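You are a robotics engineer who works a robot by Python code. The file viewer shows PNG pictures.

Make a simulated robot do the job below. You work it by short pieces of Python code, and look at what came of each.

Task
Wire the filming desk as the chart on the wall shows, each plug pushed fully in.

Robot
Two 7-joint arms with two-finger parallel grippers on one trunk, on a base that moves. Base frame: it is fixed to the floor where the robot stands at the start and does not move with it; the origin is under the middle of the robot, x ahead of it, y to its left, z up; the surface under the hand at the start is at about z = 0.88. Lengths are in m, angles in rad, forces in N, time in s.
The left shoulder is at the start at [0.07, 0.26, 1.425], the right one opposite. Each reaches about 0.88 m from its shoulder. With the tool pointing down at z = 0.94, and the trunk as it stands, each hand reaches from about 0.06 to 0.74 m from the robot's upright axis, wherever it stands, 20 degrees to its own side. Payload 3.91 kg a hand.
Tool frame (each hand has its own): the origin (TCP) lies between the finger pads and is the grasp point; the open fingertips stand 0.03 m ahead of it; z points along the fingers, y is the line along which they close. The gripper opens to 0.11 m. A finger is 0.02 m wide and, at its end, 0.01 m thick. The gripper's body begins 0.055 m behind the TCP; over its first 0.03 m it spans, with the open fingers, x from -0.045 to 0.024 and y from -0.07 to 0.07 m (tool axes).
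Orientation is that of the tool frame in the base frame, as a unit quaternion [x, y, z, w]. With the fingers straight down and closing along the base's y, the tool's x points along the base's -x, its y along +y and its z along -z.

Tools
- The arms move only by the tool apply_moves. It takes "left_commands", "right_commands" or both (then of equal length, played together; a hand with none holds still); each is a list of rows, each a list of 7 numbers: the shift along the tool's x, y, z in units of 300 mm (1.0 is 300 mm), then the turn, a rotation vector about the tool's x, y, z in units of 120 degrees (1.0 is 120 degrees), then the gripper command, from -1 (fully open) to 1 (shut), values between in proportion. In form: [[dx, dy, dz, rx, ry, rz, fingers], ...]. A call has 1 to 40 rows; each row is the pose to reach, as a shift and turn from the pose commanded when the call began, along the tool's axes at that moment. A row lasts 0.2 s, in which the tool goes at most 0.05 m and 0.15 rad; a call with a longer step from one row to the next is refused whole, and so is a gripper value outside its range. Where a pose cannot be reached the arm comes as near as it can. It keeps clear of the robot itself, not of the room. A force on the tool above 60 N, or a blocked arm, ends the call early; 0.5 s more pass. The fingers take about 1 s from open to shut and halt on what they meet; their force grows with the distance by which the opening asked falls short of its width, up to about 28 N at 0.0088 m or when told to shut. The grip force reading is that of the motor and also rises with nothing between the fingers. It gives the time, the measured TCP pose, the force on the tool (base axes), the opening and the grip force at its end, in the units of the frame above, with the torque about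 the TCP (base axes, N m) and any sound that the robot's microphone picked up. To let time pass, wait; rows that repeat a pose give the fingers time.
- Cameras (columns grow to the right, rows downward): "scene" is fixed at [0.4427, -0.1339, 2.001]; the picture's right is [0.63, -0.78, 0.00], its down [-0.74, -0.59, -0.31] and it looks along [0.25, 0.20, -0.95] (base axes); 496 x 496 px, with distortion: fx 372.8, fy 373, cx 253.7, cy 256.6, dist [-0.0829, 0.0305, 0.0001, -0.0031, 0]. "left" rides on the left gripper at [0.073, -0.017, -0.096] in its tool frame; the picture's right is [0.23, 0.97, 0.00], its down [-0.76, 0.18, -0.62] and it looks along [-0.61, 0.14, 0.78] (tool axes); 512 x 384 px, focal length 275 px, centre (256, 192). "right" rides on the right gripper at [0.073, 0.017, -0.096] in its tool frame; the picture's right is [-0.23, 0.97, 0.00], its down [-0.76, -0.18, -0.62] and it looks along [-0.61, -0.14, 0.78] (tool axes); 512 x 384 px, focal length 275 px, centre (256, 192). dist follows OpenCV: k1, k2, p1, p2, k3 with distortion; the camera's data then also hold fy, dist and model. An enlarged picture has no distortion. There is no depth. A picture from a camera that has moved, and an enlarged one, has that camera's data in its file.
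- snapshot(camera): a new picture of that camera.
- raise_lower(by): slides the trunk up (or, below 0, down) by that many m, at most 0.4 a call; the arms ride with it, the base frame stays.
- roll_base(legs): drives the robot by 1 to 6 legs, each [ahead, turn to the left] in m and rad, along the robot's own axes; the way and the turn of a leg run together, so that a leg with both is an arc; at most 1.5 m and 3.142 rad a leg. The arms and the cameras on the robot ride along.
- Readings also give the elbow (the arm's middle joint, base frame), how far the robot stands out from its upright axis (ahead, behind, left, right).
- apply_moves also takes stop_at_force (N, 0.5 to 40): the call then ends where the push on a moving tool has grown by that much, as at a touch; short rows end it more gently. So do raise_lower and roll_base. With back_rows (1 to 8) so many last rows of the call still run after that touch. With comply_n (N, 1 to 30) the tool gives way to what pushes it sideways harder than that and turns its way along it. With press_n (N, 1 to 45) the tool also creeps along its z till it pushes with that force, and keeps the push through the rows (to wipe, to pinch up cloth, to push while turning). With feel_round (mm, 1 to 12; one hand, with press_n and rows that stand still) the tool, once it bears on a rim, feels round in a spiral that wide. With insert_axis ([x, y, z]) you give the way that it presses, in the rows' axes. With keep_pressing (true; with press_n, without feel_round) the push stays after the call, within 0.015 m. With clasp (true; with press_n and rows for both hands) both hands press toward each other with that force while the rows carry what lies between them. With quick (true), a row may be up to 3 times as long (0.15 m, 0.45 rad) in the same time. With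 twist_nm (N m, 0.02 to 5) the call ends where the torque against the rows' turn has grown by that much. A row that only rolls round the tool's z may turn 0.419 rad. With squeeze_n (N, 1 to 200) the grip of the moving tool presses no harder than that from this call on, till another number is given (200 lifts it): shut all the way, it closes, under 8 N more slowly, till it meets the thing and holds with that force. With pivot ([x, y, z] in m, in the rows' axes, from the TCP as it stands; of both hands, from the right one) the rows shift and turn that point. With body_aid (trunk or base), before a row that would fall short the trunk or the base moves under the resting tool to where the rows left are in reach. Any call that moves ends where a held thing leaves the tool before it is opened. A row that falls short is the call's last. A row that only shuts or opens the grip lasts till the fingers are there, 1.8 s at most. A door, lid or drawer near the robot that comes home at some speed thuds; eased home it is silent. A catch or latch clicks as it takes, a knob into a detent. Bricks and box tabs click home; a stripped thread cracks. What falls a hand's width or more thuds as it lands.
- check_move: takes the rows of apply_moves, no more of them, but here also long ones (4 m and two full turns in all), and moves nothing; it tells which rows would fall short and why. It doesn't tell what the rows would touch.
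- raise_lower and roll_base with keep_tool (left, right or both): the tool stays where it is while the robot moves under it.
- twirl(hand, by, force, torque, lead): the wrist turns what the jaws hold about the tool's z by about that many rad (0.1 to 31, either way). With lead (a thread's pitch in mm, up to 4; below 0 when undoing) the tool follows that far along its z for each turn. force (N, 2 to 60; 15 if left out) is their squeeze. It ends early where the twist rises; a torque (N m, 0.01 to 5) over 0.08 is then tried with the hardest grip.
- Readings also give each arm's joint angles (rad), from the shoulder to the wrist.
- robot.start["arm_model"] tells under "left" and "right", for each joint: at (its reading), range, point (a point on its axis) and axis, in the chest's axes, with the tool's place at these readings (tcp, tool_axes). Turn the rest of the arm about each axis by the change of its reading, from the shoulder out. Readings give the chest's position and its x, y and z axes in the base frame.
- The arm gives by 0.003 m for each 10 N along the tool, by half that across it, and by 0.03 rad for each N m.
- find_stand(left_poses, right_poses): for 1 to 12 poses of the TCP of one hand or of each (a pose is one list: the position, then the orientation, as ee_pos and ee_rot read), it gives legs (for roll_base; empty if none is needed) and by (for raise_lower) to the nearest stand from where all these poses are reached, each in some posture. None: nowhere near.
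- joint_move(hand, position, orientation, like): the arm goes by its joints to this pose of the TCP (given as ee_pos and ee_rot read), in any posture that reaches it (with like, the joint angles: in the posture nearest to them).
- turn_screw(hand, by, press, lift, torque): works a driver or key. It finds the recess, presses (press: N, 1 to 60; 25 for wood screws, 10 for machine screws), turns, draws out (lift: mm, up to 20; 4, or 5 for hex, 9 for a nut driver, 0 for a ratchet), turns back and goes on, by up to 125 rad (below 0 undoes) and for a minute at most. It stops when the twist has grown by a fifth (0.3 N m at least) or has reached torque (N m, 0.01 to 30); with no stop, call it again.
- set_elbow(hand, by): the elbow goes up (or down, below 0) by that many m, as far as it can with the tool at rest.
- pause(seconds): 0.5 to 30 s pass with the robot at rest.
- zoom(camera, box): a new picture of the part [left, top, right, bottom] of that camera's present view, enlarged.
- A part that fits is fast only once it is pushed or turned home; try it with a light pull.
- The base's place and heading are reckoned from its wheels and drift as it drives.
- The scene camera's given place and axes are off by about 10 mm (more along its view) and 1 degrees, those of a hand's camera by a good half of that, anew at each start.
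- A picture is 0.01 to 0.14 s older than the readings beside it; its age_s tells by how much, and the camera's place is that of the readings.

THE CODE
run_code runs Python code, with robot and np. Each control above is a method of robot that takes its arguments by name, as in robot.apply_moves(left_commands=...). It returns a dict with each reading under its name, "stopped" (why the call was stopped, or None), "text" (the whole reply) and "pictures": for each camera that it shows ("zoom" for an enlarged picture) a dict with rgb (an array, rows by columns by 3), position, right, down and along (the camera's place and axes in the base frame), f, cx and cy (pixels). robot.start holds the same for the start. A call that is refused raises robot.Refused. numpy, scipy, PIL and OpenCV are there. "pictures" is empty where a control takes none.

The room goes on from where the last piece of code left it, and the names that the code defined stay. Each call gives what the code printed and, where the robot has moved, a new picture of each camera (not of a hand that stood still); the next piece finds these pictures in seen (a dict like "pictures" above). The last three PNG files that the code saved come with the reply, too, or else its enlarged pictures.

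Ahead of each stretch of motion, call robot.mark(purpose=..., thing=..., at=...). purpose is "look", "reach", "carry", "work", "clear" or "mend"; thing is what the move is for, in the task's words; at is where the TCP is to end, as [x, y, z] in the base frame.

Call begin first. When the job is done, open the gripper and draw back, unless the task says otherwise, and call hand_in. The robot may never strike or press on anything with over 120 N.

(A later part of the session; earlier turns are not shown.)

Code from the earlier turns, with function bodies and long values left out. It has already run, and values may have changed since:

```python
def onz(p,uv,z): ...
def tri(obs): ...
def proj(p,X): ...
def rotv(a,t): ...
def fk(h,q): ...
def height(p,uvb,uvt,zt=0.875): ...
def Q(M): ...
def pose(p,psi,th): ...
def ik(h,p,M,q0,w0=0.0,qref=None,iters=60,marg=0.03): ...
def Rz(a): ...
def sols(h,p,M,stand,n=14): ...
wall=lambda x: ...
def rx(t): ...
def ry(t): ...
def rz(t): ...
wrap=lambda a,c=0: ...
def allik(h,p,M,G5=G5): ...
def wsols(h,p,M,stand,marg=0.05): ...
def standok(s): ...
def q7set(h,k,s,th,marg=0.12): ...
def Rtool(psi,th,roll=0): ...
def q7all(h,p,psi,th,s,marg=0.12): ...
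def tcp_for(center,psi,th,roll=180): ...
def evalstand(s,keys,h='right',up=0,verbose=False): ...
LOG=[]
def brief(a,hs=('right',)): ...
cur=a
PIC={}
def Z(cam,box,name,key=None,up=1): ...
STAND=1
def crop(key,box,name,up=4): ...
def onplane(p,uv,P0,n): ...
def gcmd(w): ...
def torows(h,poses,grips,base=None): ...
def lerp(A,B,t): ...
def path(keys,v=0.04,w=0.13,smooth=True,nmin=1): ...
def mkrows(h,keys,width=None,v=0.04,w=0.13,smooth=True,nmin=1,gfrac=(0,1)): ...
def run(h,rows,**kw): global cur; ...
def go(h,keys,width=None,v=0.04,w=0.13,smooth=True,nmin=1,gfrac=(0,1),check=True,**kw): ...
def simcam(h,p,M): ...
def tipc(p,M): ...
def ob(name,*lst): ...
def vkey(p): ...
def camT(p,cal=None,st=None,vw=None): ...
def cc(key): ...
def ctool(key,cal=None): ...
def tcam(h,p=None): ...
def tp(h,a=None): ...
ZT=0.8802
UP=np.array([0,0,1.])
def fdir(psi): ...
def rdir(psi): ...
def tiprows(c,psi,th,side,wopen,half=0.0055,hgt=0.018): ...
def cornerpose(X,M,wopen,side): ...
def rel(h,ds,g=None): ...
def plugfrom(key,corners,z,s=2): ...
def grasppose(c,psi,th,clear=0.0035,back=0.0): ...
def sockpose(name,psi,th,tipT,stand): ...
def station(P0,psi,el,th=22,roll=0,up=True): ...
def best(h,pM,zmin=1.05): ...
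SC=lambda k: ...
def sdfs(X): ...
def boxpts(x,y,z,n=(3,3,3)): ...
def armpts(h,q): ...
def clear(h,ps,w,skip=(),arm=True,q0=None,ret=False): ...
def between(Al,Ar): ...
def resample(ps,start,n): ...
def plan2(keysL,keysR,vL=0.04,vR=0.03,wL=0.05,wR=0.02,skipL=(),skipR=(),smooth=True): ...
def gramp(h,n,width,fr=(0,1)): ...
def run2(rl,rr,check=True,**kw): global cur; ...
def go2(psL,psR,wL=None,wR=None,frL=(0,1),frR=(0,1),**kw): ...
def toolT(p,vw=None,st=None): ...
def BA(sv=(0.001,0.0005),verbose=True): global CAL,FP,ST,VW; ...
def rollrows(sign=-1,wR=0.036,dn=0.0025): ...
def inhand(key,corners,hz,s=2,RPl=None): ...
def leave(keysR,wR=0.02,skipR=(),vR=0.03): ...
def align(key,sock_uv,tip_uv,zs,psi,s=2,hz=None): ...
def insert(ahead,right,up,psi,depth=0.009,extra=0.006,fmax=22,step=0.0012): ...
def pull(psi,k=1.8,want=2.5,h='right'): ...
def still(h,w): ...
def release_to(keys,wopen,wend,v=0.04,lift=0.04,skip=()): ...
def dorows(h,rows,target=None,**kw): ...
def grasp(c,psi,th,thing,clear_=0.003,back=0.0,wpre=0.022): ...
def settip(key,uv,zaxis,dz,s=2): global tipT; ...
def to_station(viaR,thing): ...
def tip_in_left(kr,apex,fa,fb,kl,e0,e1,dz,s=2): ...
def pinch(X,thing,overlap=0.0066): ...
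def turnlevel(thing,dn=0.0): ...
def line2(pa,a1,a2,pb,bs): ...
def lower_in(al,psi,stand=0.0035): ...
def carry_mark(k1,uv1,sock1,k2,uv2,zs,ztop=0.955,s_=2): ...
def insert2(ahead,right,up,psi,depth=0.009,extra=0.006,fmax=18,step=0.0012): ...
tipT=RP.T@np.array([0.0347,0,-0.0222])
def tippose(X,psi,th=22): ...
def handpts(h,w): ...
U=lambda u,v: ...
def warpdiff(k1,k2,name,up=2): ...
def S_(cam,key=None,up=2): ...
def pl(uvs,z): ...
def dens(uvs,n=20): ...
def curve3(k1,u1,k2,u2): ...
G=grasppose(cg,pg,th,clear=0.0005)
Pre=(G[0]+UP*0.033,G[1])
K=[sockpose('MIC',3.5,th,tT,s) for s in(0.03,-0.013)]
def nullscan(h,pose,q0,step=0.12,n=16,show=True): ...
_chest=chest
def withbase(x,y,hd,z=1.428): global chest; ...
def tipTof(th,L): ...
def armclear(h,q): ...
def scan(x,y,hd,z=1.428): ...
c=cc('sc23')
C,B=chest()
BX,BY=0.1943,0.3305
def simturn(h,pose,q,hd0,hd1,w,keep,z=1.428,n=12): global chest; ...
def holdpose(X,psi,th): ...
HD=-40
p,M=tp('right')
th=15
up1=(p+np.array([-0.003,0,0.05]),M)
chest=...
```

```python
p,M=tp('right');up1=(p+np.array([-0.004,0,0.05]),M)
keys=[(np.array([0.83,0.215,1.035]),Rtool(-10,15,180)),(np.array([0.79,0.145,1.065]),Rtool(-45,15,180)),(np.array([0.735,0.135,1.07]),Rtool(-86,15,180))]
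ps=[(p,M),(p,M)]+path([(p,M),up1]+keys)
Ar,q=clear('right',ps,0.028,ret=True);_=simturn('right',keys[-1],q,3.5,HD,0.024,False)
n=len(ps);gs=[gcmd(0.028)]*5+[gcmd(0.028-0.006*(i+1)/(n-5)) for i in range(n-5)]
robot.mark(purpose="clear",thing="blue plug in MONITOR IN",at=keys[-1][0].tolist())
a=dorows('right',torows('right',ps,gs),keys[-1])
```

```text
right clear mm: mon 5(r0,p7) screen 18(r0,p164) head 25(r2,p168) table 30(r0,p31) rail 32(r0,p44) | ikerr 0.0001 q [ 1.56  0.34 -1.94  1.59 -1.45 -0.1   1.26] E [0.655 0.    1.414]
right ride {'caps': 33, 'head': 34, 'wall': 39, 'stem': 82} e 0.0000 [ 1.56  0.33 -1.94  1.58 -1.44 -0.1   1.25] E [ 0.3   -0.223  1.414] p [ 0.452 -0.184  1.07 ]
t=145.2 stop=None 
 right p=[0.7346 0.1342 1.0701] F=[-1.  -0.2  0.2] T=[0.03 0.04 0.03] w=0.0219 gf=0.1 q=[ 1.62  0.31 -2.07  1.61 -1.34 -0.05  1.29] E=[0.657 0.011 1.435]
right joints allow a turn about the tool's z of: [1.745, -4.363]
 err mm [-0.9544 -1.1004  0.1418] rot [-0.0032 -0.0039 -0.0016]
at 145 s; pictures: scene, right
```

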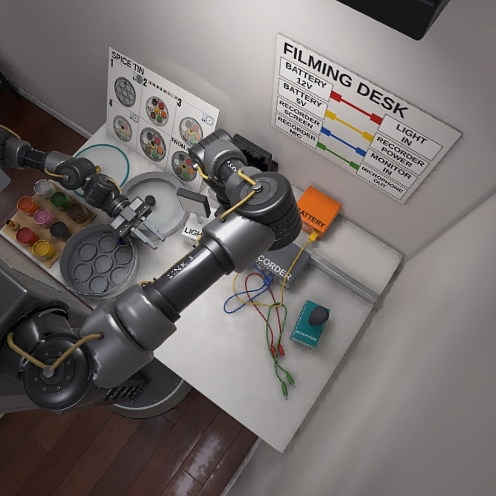

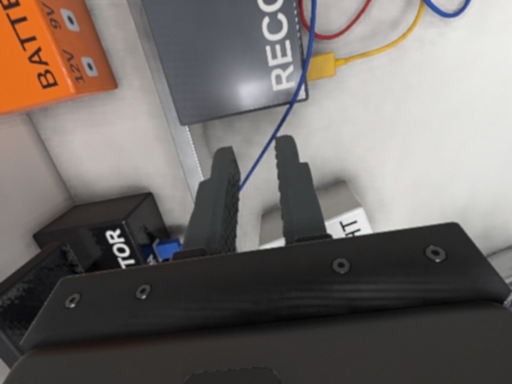

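```python
print(STAND)
Z('right',[0,0,160,120],'/tmp/z1.png','bat9',up=2)
Z('left',[290,0,450,120],'/tmp/z2.png','l21',up=2)
_,_,pe=simturn('right',tp('right'),np.array(cur['right_joint angles']),3.5,HD,0.024,False)
robot.mark(purpose="reach",thing="green plug",at=pe[0].tolist())
a=robot.roll_base(legs=[[0,float(np.radians(HD-3.5))]],keep_tool='left');cur=a;LOG.append(a);brief(a,('left','right'));print(a['robot x, y, heading'],a['chest position']);print([l for l in a['text'].split('\n') if not l.startswith(('left_','right_'))])
Z('left',[290,0,450,120],'/tmp/z3.png','l22',up=2);
```

```text
1
right ride {'caps': 33, 'head': 34, 'wall': 43, 'stem': 83} e 0.0000 [ 1.63  0.31 -2.06  1.61 -1.35 -0.04  1.29] E [ 0.306 -0.219  1.434] p [ 0.45  -0.184  1.07 ]
t=152.1 stop=None 
 left p=[0.5521 0.306  1.05  ] F=[-0.8  0.4 -1.3] T=[ 0.02  0.   -0.01] w=0.0201 gf=0.0 q=[-0.01  1.16 -1.33  2.21  0.5   0.12  0.44] E=[0.636 0.735 1.249]
 right p=[ 0.4501 -0.1815  1.0703] F=[ 1.1  0.9 -0.5] T=[ 0.01 -0.02  0.  ] w=0.0219 gf=0.0 q=[ 1.62  0.31 -2.05  1.61 -1.36 -0.04  1.29] E=[ 0.307 -0.218  1.433]
[0.1946, 0.3299, -0.705] [0.1958, 0.3312, 1.4295]
['clock: 152.1', 'trunk travel left (down, up): [-0.938, 0.002]', 'robot x, y, heading: [0.1946, 0.3299, -0.705]', 'stands out: [0.581, 0.284, 0.667, 0.426]', 'chest position: [0.1958, 0.3312, 1.4295]', 'chest axes: [[0.7654, -0.6435, 0.0], [0.6435, 0.7654, -0.0001], [0.0001, 0.0001, 1.0]]']
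at 152 s; pictures: scene, right, z1.png, z2.png, z3.png
```

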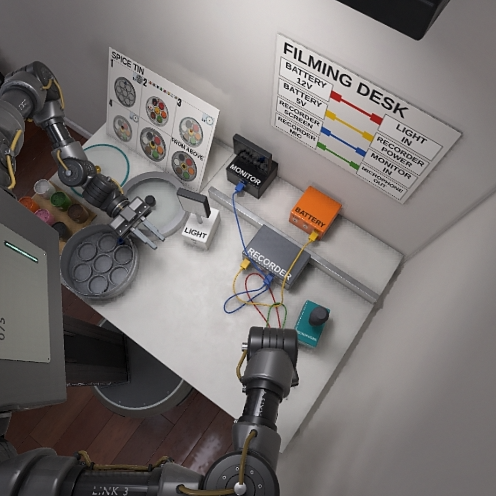

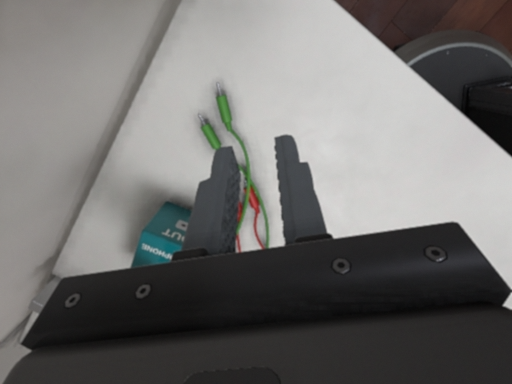

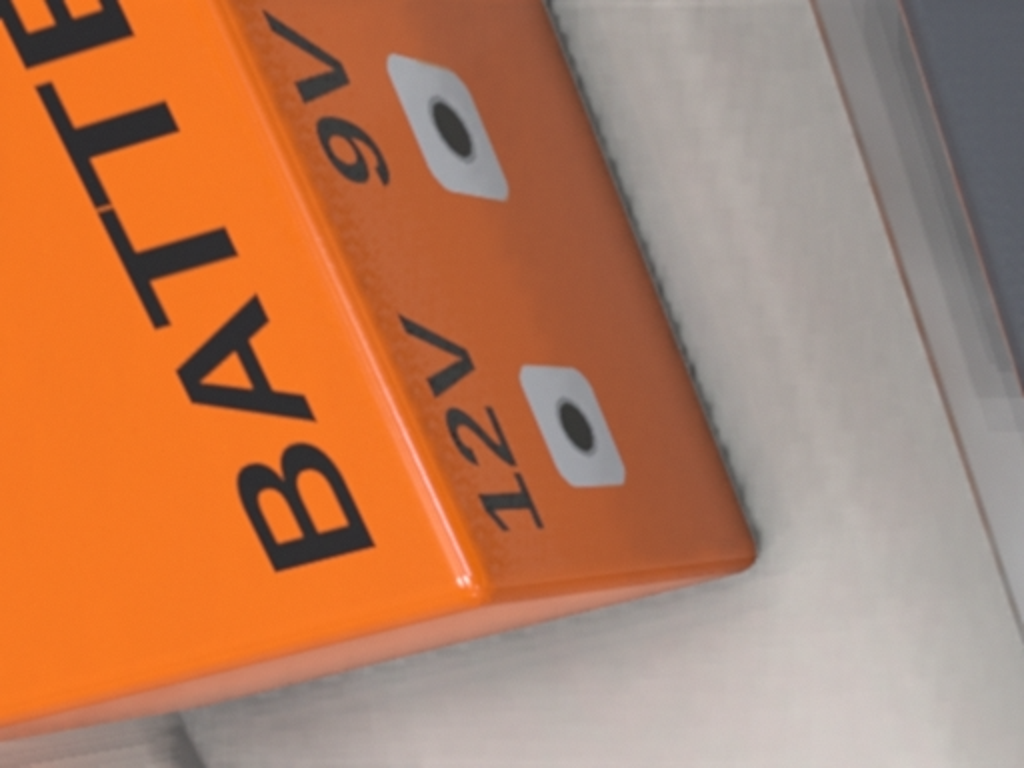

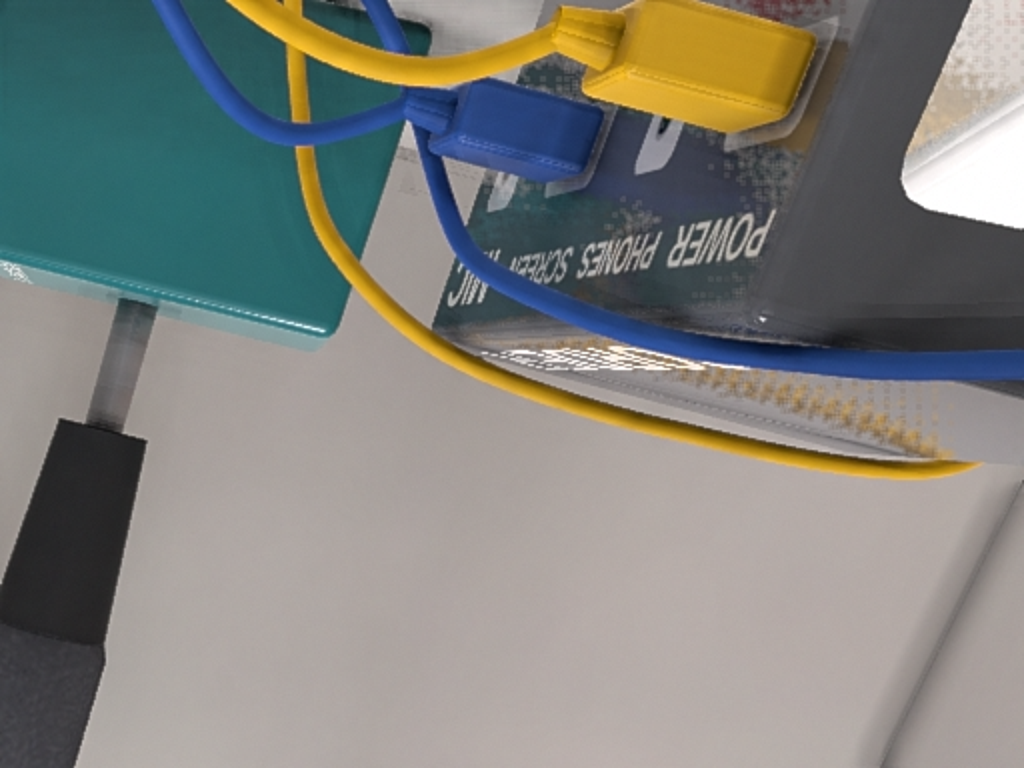

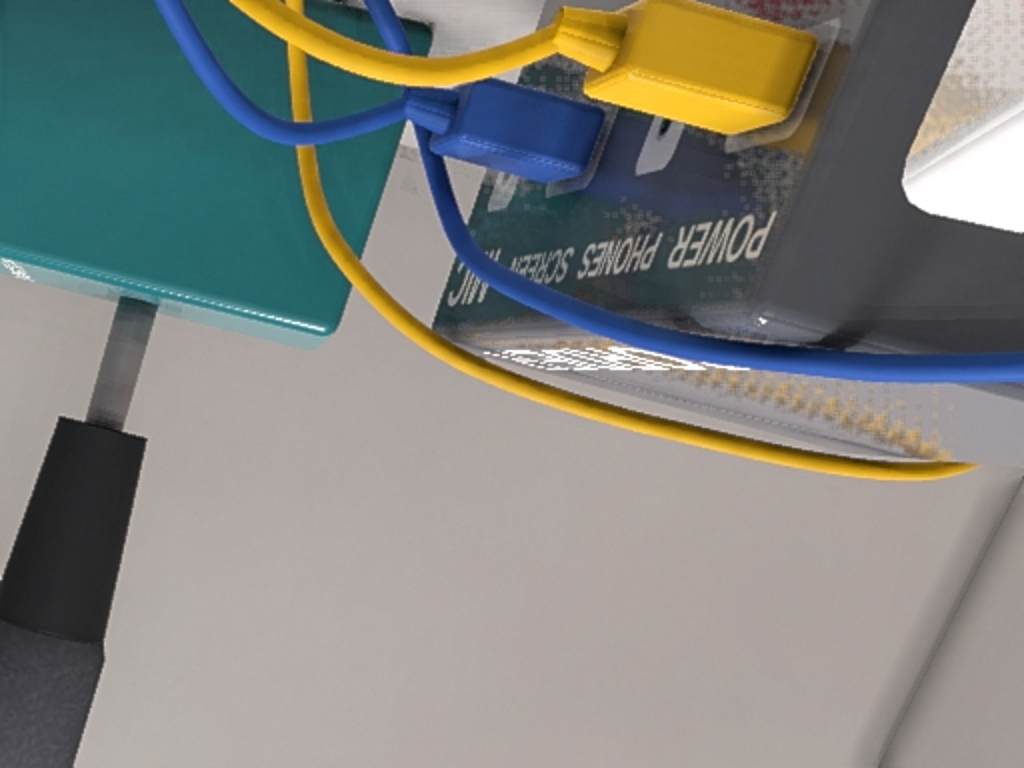

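```python
c=cc('bat9');V12=onz(c,np.array((576,426))/2,0.9207);Bl=onz(c,np.array((375,546))/2,0.955);Al_=onz(c,np.array((314,420))/2,0.955);Ar_=onz(c,np.array((259,296))/2,0.955);V9=onz(c,np.array((452,129))/2,0.9207)
print(V12,V9,Bl,Al_,Ar_,np.degrees(np.arctan2(*(V12-V9)[1::-1]))-90)
for nm,X in(('Bl',Bl),('Al',Al_),('Ar',Ar_)):print(nm,'ahead %.4f right %.4f'%((V12-X)@fdir(3.7),(V12-X)@rdir(3.7)))
Z('right',[170,70,270,145],'/tmp/z1.png','g20',up=2)
Z('right',[130,190,230,265],'/tmp/z2.png','m20',up=2);
```

```text
[0.8872 0.0571 0.9207] [0.8898 0.0196 0.9207] [0.8983 0.0699 0.955 ] [0.8996 0.0546 0.955 ] [0.9001 0.0405 0.955 ] 3.923981736485615
Bl ahead -0.0119 right 0.0120
Al ahead -0.0122 right -0.0033
Ar ahead -0.0118 right -0.0174
at 152 s; pictures: z1.png, z2.png
```

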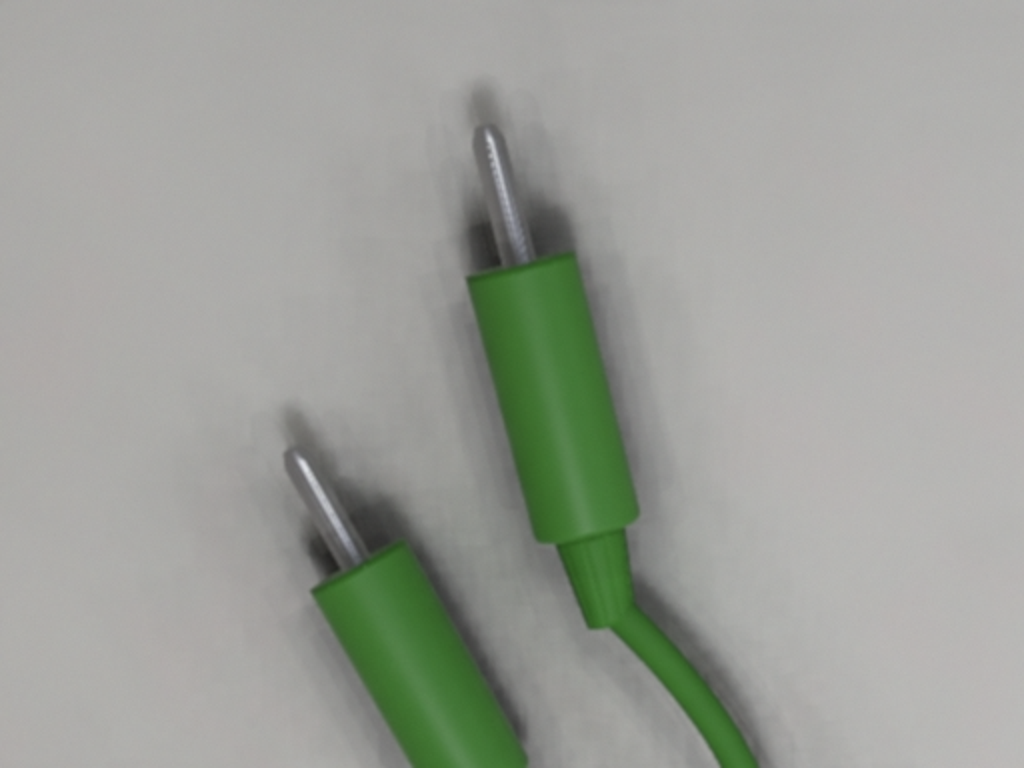

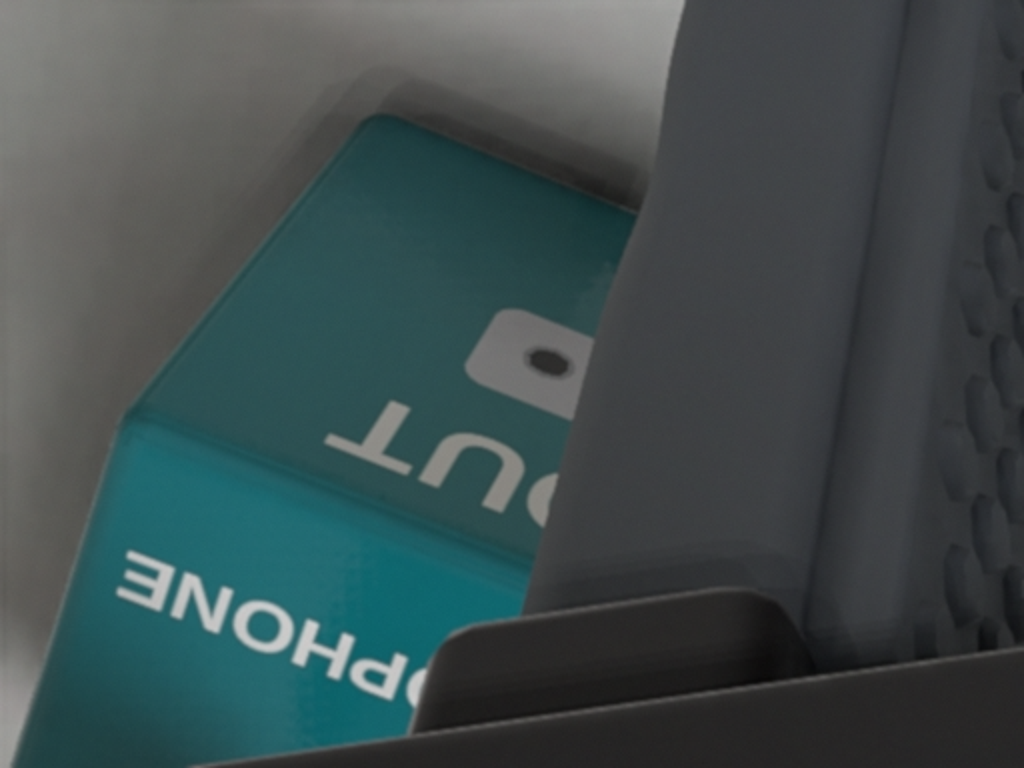

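```python
cg,pg=plugfrom('g20',[(468,279),(574,254),(638,517),(536,543)],ZT+0.006)
c=cc('g20');print('tip',onz(c,np.array((485,124))/2,ZT+0.006))
c=cc('m20');print('OUT',onz(c,np.array((549,362))/2,0.9207),'P foot',onz(c,np.array((400,655))/2,0.955),'E corner',onz(c,np.array((126,551))/2,0.955))
th=15;G=grasppose(cg,pg,th,clear=0.0005);Pre=(G[0]+UP*0.028,G[1])
rows,ps=mkrows('right',[Pre],width=0.02);clear('right',ps,0.022)
robot.mark(purpose="reach",thing="green plug",at=G[0].tolist())
a=dorows('right',rows,Pre)
Z('right',[180,70,340,190],'/tmp/z1.png','g21',up=2);
```

```text
centre [ 0.4673 -0.2275  0.8862] len 0.027306212272191006 wid 0.0114457974851804 psi -129.86100757937217
tip [ 0.4496 -0.2487  0.8862]
OUT [ 0.596  -0.1873  0.9207] P foot [ 0.6122 -0.1837  0.955 ] E corner [ 0.6197 -0.2125  0.955 ]
right clear mm: table 28(r4,p1) wall 46(r0,p173) mic 60(r4,p57) caps 84(r4,p168) stem 99(r4,p56) | ikerr 0.0000 q [ 1.37  0.19 -2.18  1.1  -1.13 -0.05  0.99] E [ 0.33  -0.183  1.338]
t=153.8 stop=None 
 right p=[ 0.4718 -0.2202  0.9405] F=[ 0.4 -0.4 -0.3] T=[0.02 0.01 0.01] w=0.0198 gf=0.1 q=[ 1.38  0.2  -2.18  1.12 -1.13 -0.05  1.  ] E=[ 0.331 -0.185  1.339]
right joints allow a turn about the tool's z of: [2.269, -4.189]
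 err mm [0.537  0.0201 0.0693] rot [-0.0011 -0.003   0.0021]
at 154 s; pictures: scene, right, z1.png
```

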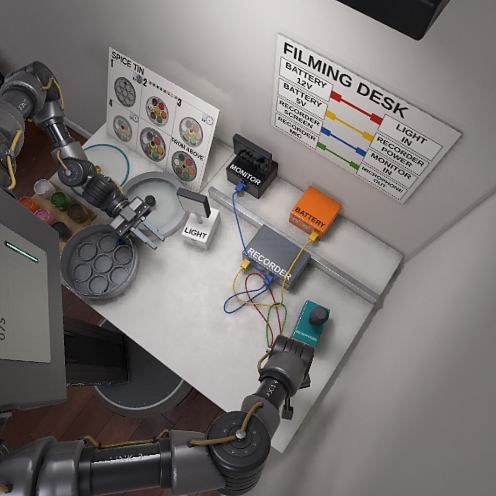

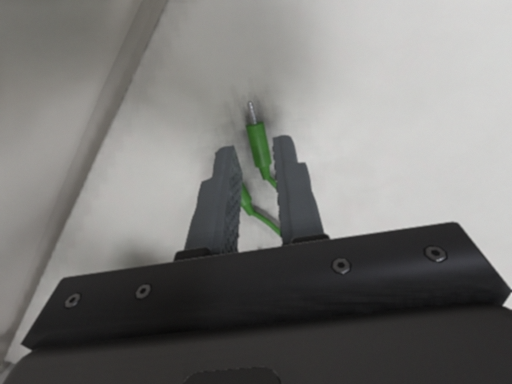

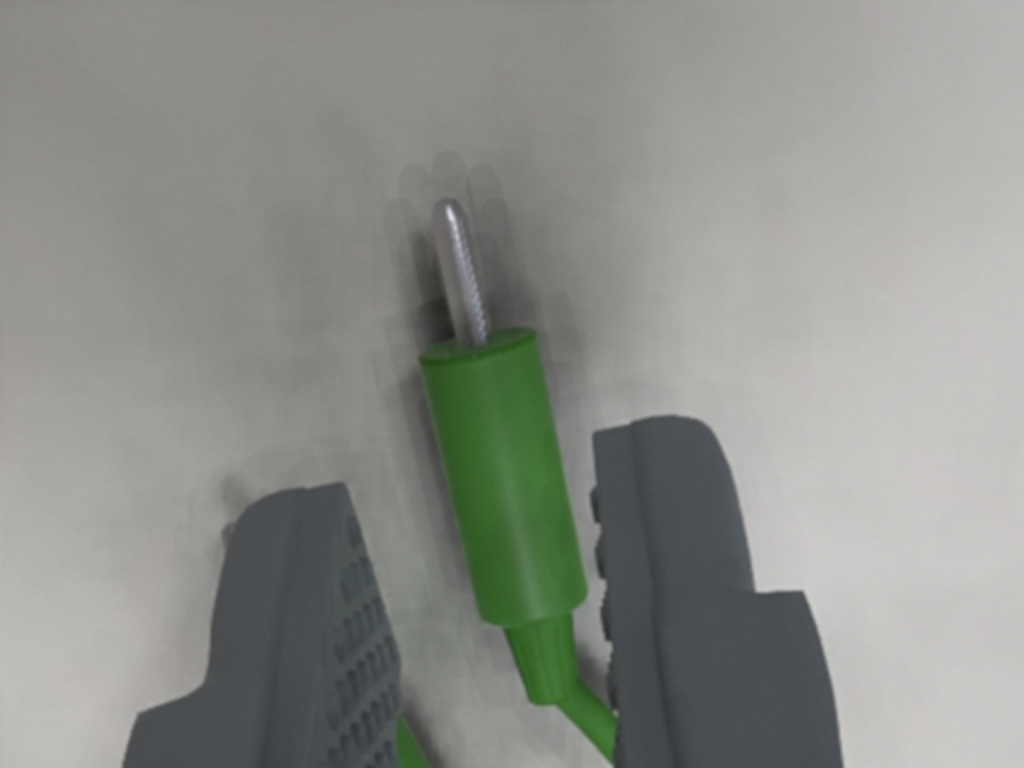

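```python
cg,pg=plugfrom('g21',[(420,361),(535,332),(587,597),(482,620)],ZT+0.0058)
def lowgrasp(c,psi,th,thing,w=0.018,lat=0.0,back=0.0):
    G=grasppose(np.array(c)+lat*rdir(psi),psi,th,clear=0.0,back=back)
    robot.mark(purpose="reach",thing=thing,at=G[0].tolist())
    p,M=tp('right');h=p[2]-G[0][2]
    ps=[lerp((np.r_[p[:2],G[0][2]+h*0.72],M),(G[0]+UP*h*0.72,G[1]),0.7)]+[(G[0]+UP*z,G[1]) for z in(h*0.45,h*0.22,0.003,0.0015,0.0005,-0.0005,-0.0012)]
    rows=torows('right',ps,[gcmd(w)]*len(ps))
    a=dorows('right',rows,G,stop_at_force=3.5);return a,G
a,G=lowgrasp(cg,pg,15,'green plug',w=0.02)
p,M=tp('right');print('height over nominal contact mm',1000*(p[2]-G[0][2]))
if abs(p[2]-G[0][2])<0.0025:
    up_=0.0006 if a['right_contact_force'][2]>1.5 else 0.0
    a=run('right',rel('right',[UP*up_])+rel('right',[UP*up_],g=1.0))
Z('right',[190,70,340,183],'/tmp/z1.png','g22',up=2);
```

```text
centre [ 0.4688 -0.228   0.886 ] len 0.027468878897513437 wid 0.011634740033797015 psi -129.62488333757082
t=155.8 stop=None 
 right p=[ 0.4739 -0.2216  0.9097] F=[-0.1 -0.2 -0.4] T=[0.   0.02 0.01] w=0.0198 gf=0.0 q=[ 1.3   0.17 -2.16  1.   -1.1  -0.06  0.93] E=[ 0.33  -0.172  1.311]
right joints allow a turn about the tool's z of: [2.443, -4.189]
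 err mm [-0.4833 -0.2971 -1.455 ] rot [-0.0015 -0.0017 -0.0033]
height over nominal contact mm -1.455002302890529
t=156.5 stop=None 
 right p=[ 0.474  -0.2193  0.9108] F=[-1.8  0.5  3.7] T=[-0.01  0.03  0.03] w=0.0103 gf=28.6 q=[ 1.3   0.17 -2.16  0.99 -1.11 -0.06  0.93] E=[ 0.33  -0.172  1.311]
right joints allow a turn about the tool's z of: [2.443, -4.189]
at 157 s; pictures: scene, right, z1.png
```

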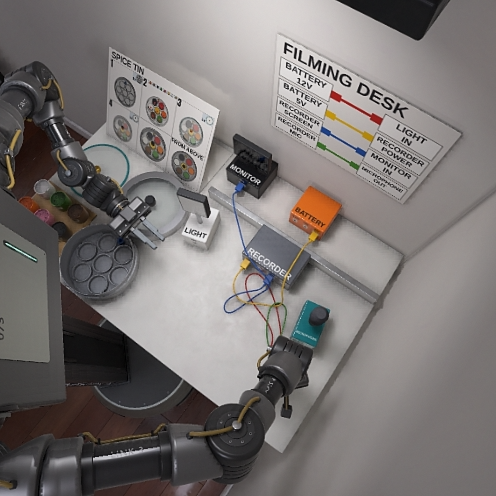

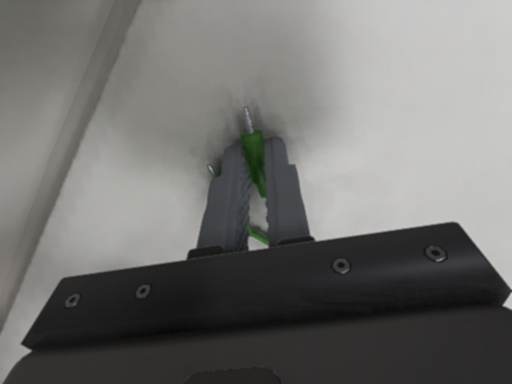

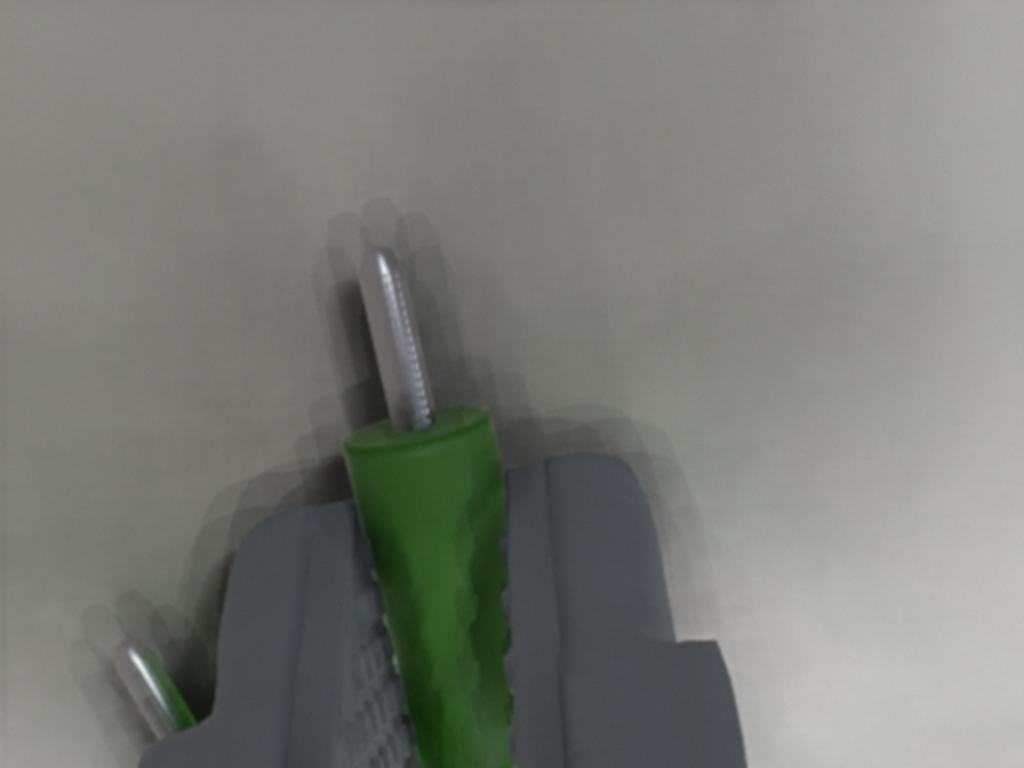

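```python
settip('g22',(381,250),ZT+0.0058,0.0)
print([ (np.round(l['right_ee_pos'][2],4)) for l in LOG[-2:]],tp('right')[0],tcam('right',PIC['g22'])[0])
th=15;p,M=tp('right')
K0=sockpose('MIC',3.5,th,tipT,0.03)
keys=[(p+np.array([0,0.005,0.055]),M),(np.array([0.48,-0.10,0.99]),Rtool(-75,th,180)),(np.array([0.55,-0.045,0.985]),Rtool(-20,th,180)),(K0[0]-fdir(3.5)*0.025+UP*0.008,K0[1]),K0]
rows,ps=mkrows('right',keys);Ar,_=clear('right',ps,0.0103,ret=True);between(still('left',0.02),Ar)
robot.mark(purpose="carry",thing="green plug to RECORDER MIC",at=K0[0].tolist())
a=dorows('right',rows,K0)
Z('right',[160,0,340,135],'/tmp/z1.png','g23',up=2)
Z('left',[310,0,410,75],'/tmp/z2.png','l23',up=2);
```

```text
tip in plug frame [ 0.0355 -0.0004 -0.0253] tilt 15.097776537305844
[np.float64(0.9097), np.float64(0.9108)] [ 0.4731 -0.2207  0.9113] [ 0.4725 -0.2216  0.9116]
right clear mm: table 19(r0,p3) caps 48(r20,p163) rec 49(r20,p7) mic 55(r0,p57) stem 61(r20,p163) | ikerr 0.0000 q [ 1.45 -0.11 -2.38  1.16 -0.57  0.02 -0.93] E [ 0.403 -0.102  1.361]
left clear mm: tin 36(r0,p164) lid 51(r0,p164) head 72(r0,p73) table 91(r0,p164) light 95(r0,p55) | ikerr 0.0000 q [-0.01  1.16 -1.33  2.22  0.51  0.12  0.43] E [0.638 0.737 1.248]
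between arms mm [406. 403. 392. 375. 359. 345. 331. 318. 302. 287. 277. 268. 260. 254. 249. 246. 246. 250. 257. 261. 262.]
t=161.3 stop=None 
 right p=[ 0.6358 -0.0402  0.9447] F=[-0.2 -0.3  0.3] T=[0.   0.02 0.04] w=0.0103 gf=28.0 q=[ 1.37 -0.04 -2.18  1.13 -0.71 -0.06 -1.08] E=[ 0.389 -0.115  1.339]
right joints allow a turn about the tool's z of: [5.934, -2.094]
 err mm [-0.6503 -1.1405 -1.1441] rot [ 0.0031 -0.0016  0.0049]
at 161 s; pictures: scene, right, z1.png, z2.png
```

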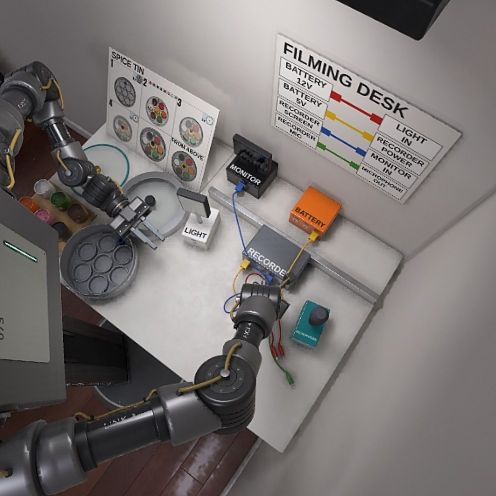

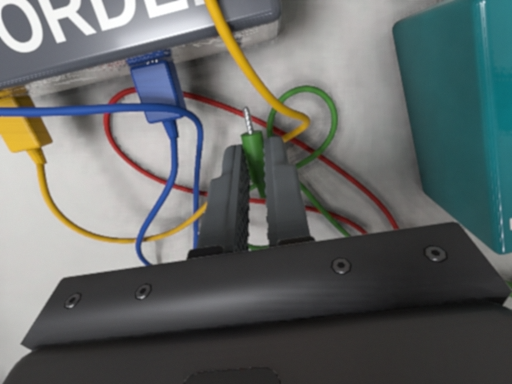

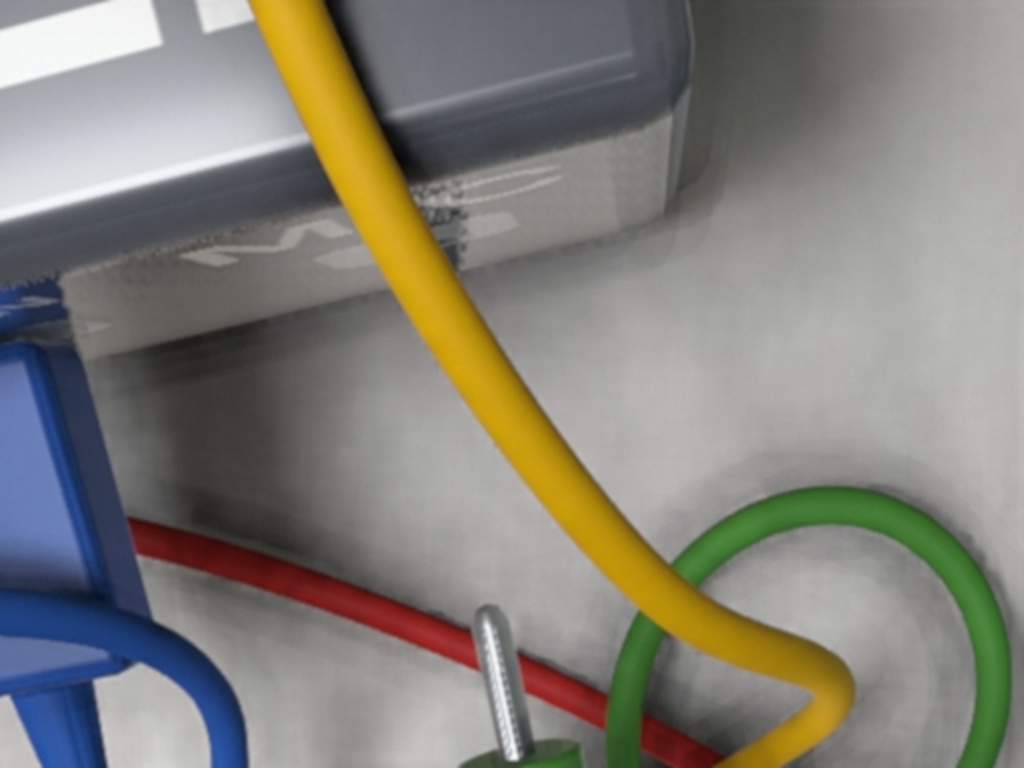

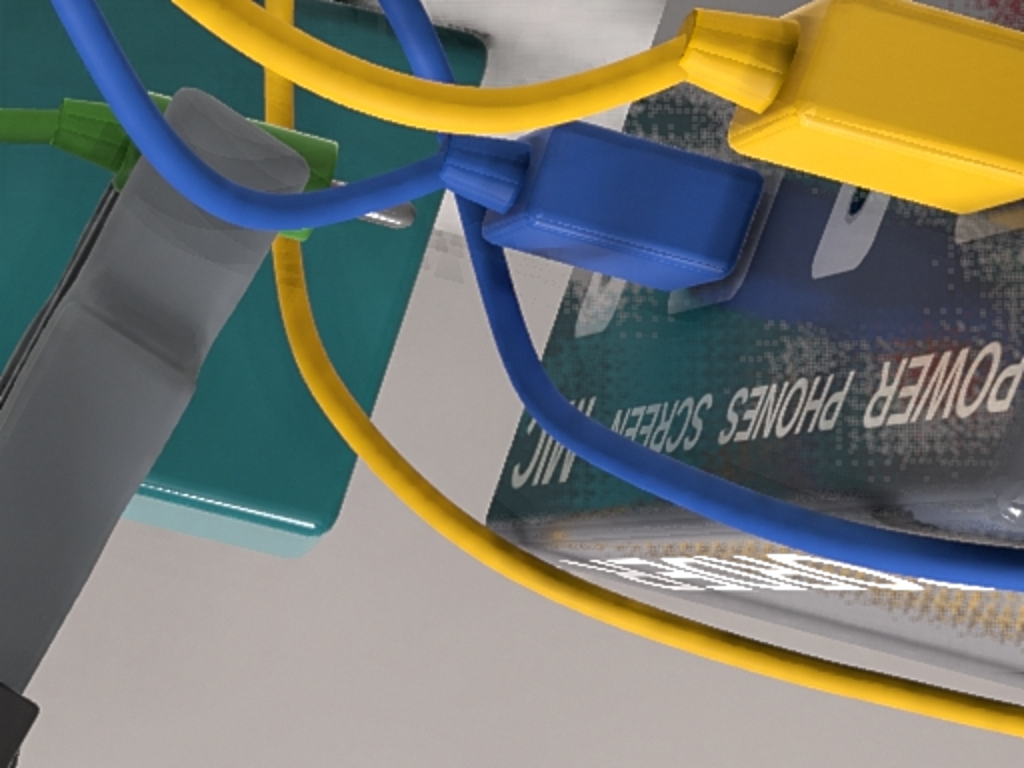

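```python
al=align('g23',(415,241),(487,604),0.9207,3.5)
c=cc('g23');A_=onz(c,np.array((0,220))/2,0.954);B_=onz(c,np.array((633,52))/2,0.954);print('heading',np.degrees(np.arctan2(*(A_-B_)[1::-1]))-90)
cl=cc('l23');p,M=tp('right');tipw=p+M@tipT
for nm,u in(('tip',(415,217)),('sock',(607,278)),('body front top',(308,239)),('body front bottom',(338,142)),('body rear top',(117,190))):print(nm,onplane(cl,np.array(u)/2,tipw,rdir(3.5)))
print('phones',onplane(cl,np.array((859,195))/2,[0.697,0.046,0.92],rdir(3.5)),'tipw',tipw)
```

```text
socket [ 0.701  -0.0408  0.9207] tip [ 0.672  -0.0419  0.9199] model tip [ 0.6717 -0.0419  0.9199] | ahead 0.0291 right 0.0007 up(cam) 0.0008 up(avg) 0.0010
 axis [ 0.9907  0.065  -0.1194] roll 0.003111175612323693
heading 3.6791026866462744
tip [ 0.6702 -0.0405  0.922 ]
sock [ 0.6987 -0.0387  0.9231]
body front top [ 0.6567 -0.0413  0.9277]
body front bottom [ 0.6567 -0.0413  0.916 ]
body rear top [ 0.6291 -0.043   0.9279]
phones [0.6938 0.0458 0.9228] tipw [ 0.6715 -0.0404  0.9197]
at 161 s; pictures: none, as the robot has not moved
```

```python
p,M=tp('right')
robot.mark(purpose="work",thing="green plug into RECORDER MIC",at=(p+fdir(3.6)*0.0425).tolist())
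a=insert(al[0],al[1],0.001,3.6,depth=0.0135,extra=0.007,fmax=16,step=0.0016)
Z('right',[170,50,340,178],'/tmp/z1.png','g24',up=2)
Z('left',[310,0,410,75],'/tmp/z2.png','l24',up=2);
```

```text
t=165.7 stop=None 
 right p=[ 0.6798 -0.0404  0.9461] F=[-11.3  -0.7  -0.7] T=[-0.03  0.31 -0.05] w=0.0103 gf=28.1 q=[ 1.33 -0.2  -2.22  0.79 -0.74  0.13 -1.16] E=[ 0.41  -0.065  1.328]
right joints allow a turn about the tool's z of: [5.934, -2.094] |heard: snap
rows 20 travel past face 0.0147 right 0.0019 up 0.0012
at 166 s; pictures: scene, right, z1.png, z2.png
```

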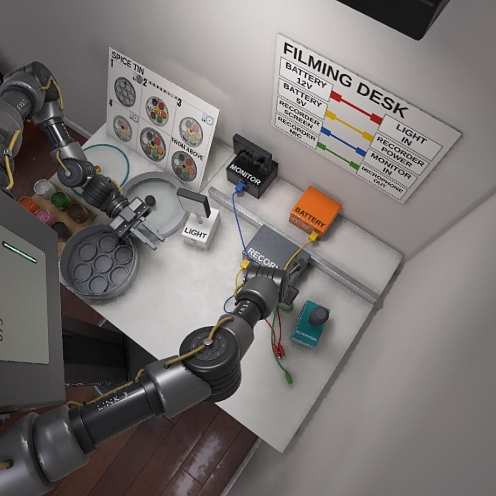

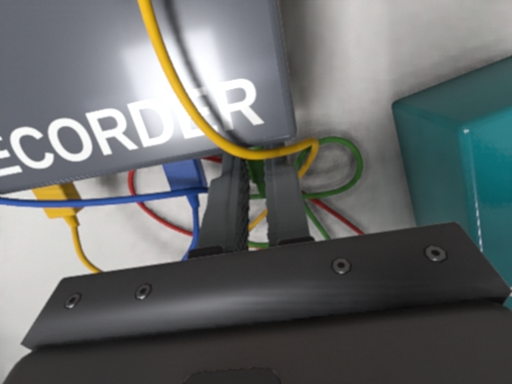

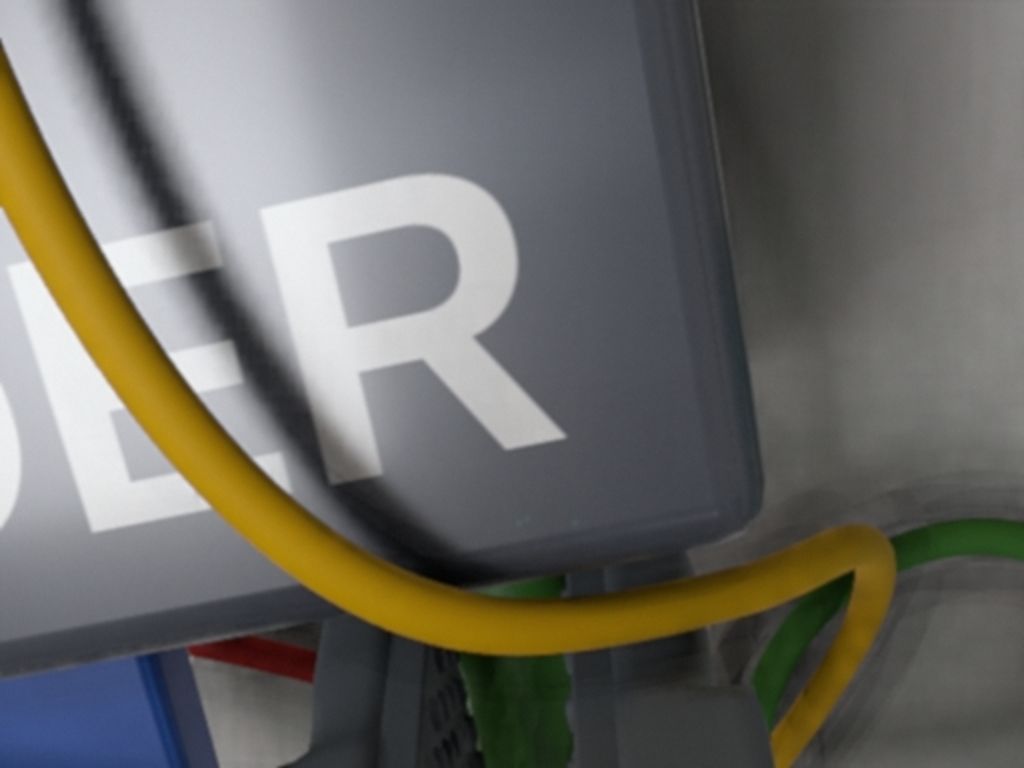

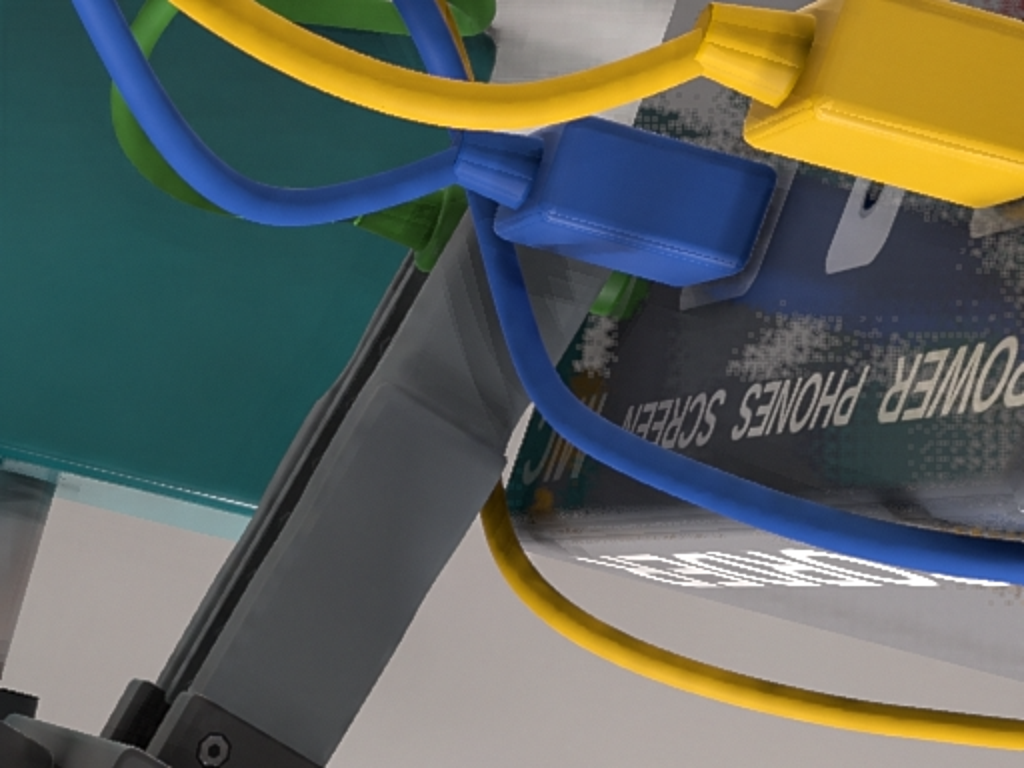

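```python
a=pull(3.6,k=1.8,want=2.5)
Z('left',[310,0,410,75],'/tmp/z1.png','l25',up=2)
Z('scene',[225,275,345,395],'/tmp/z2.png','sc24',up=2)
Z('scene',[255,330,315,390],'/tmp/z3.png','sc25',up=2);
```

```text
t=166.8 stop=None 
 right p=[ 0.6795 -0.0404  0.9456] F=[ 3.4 -0.4 -2.3] T=[ 0.   -0.02 -0.01] w=0.0103 gf=27.8 q=[ 1.34 -0.17 -2.2   0.85 -0.72  0.09 -1.15] E=[ 0.409 -0.076  1.33 ]
right joints allow a turn about the tool's z of: [5.934, -2.094]
commanded back 0.0077 moved -0.0008 pull 3.4 N
at 167 s; pictures: scene, z1.png, z2.png, z3.png
```

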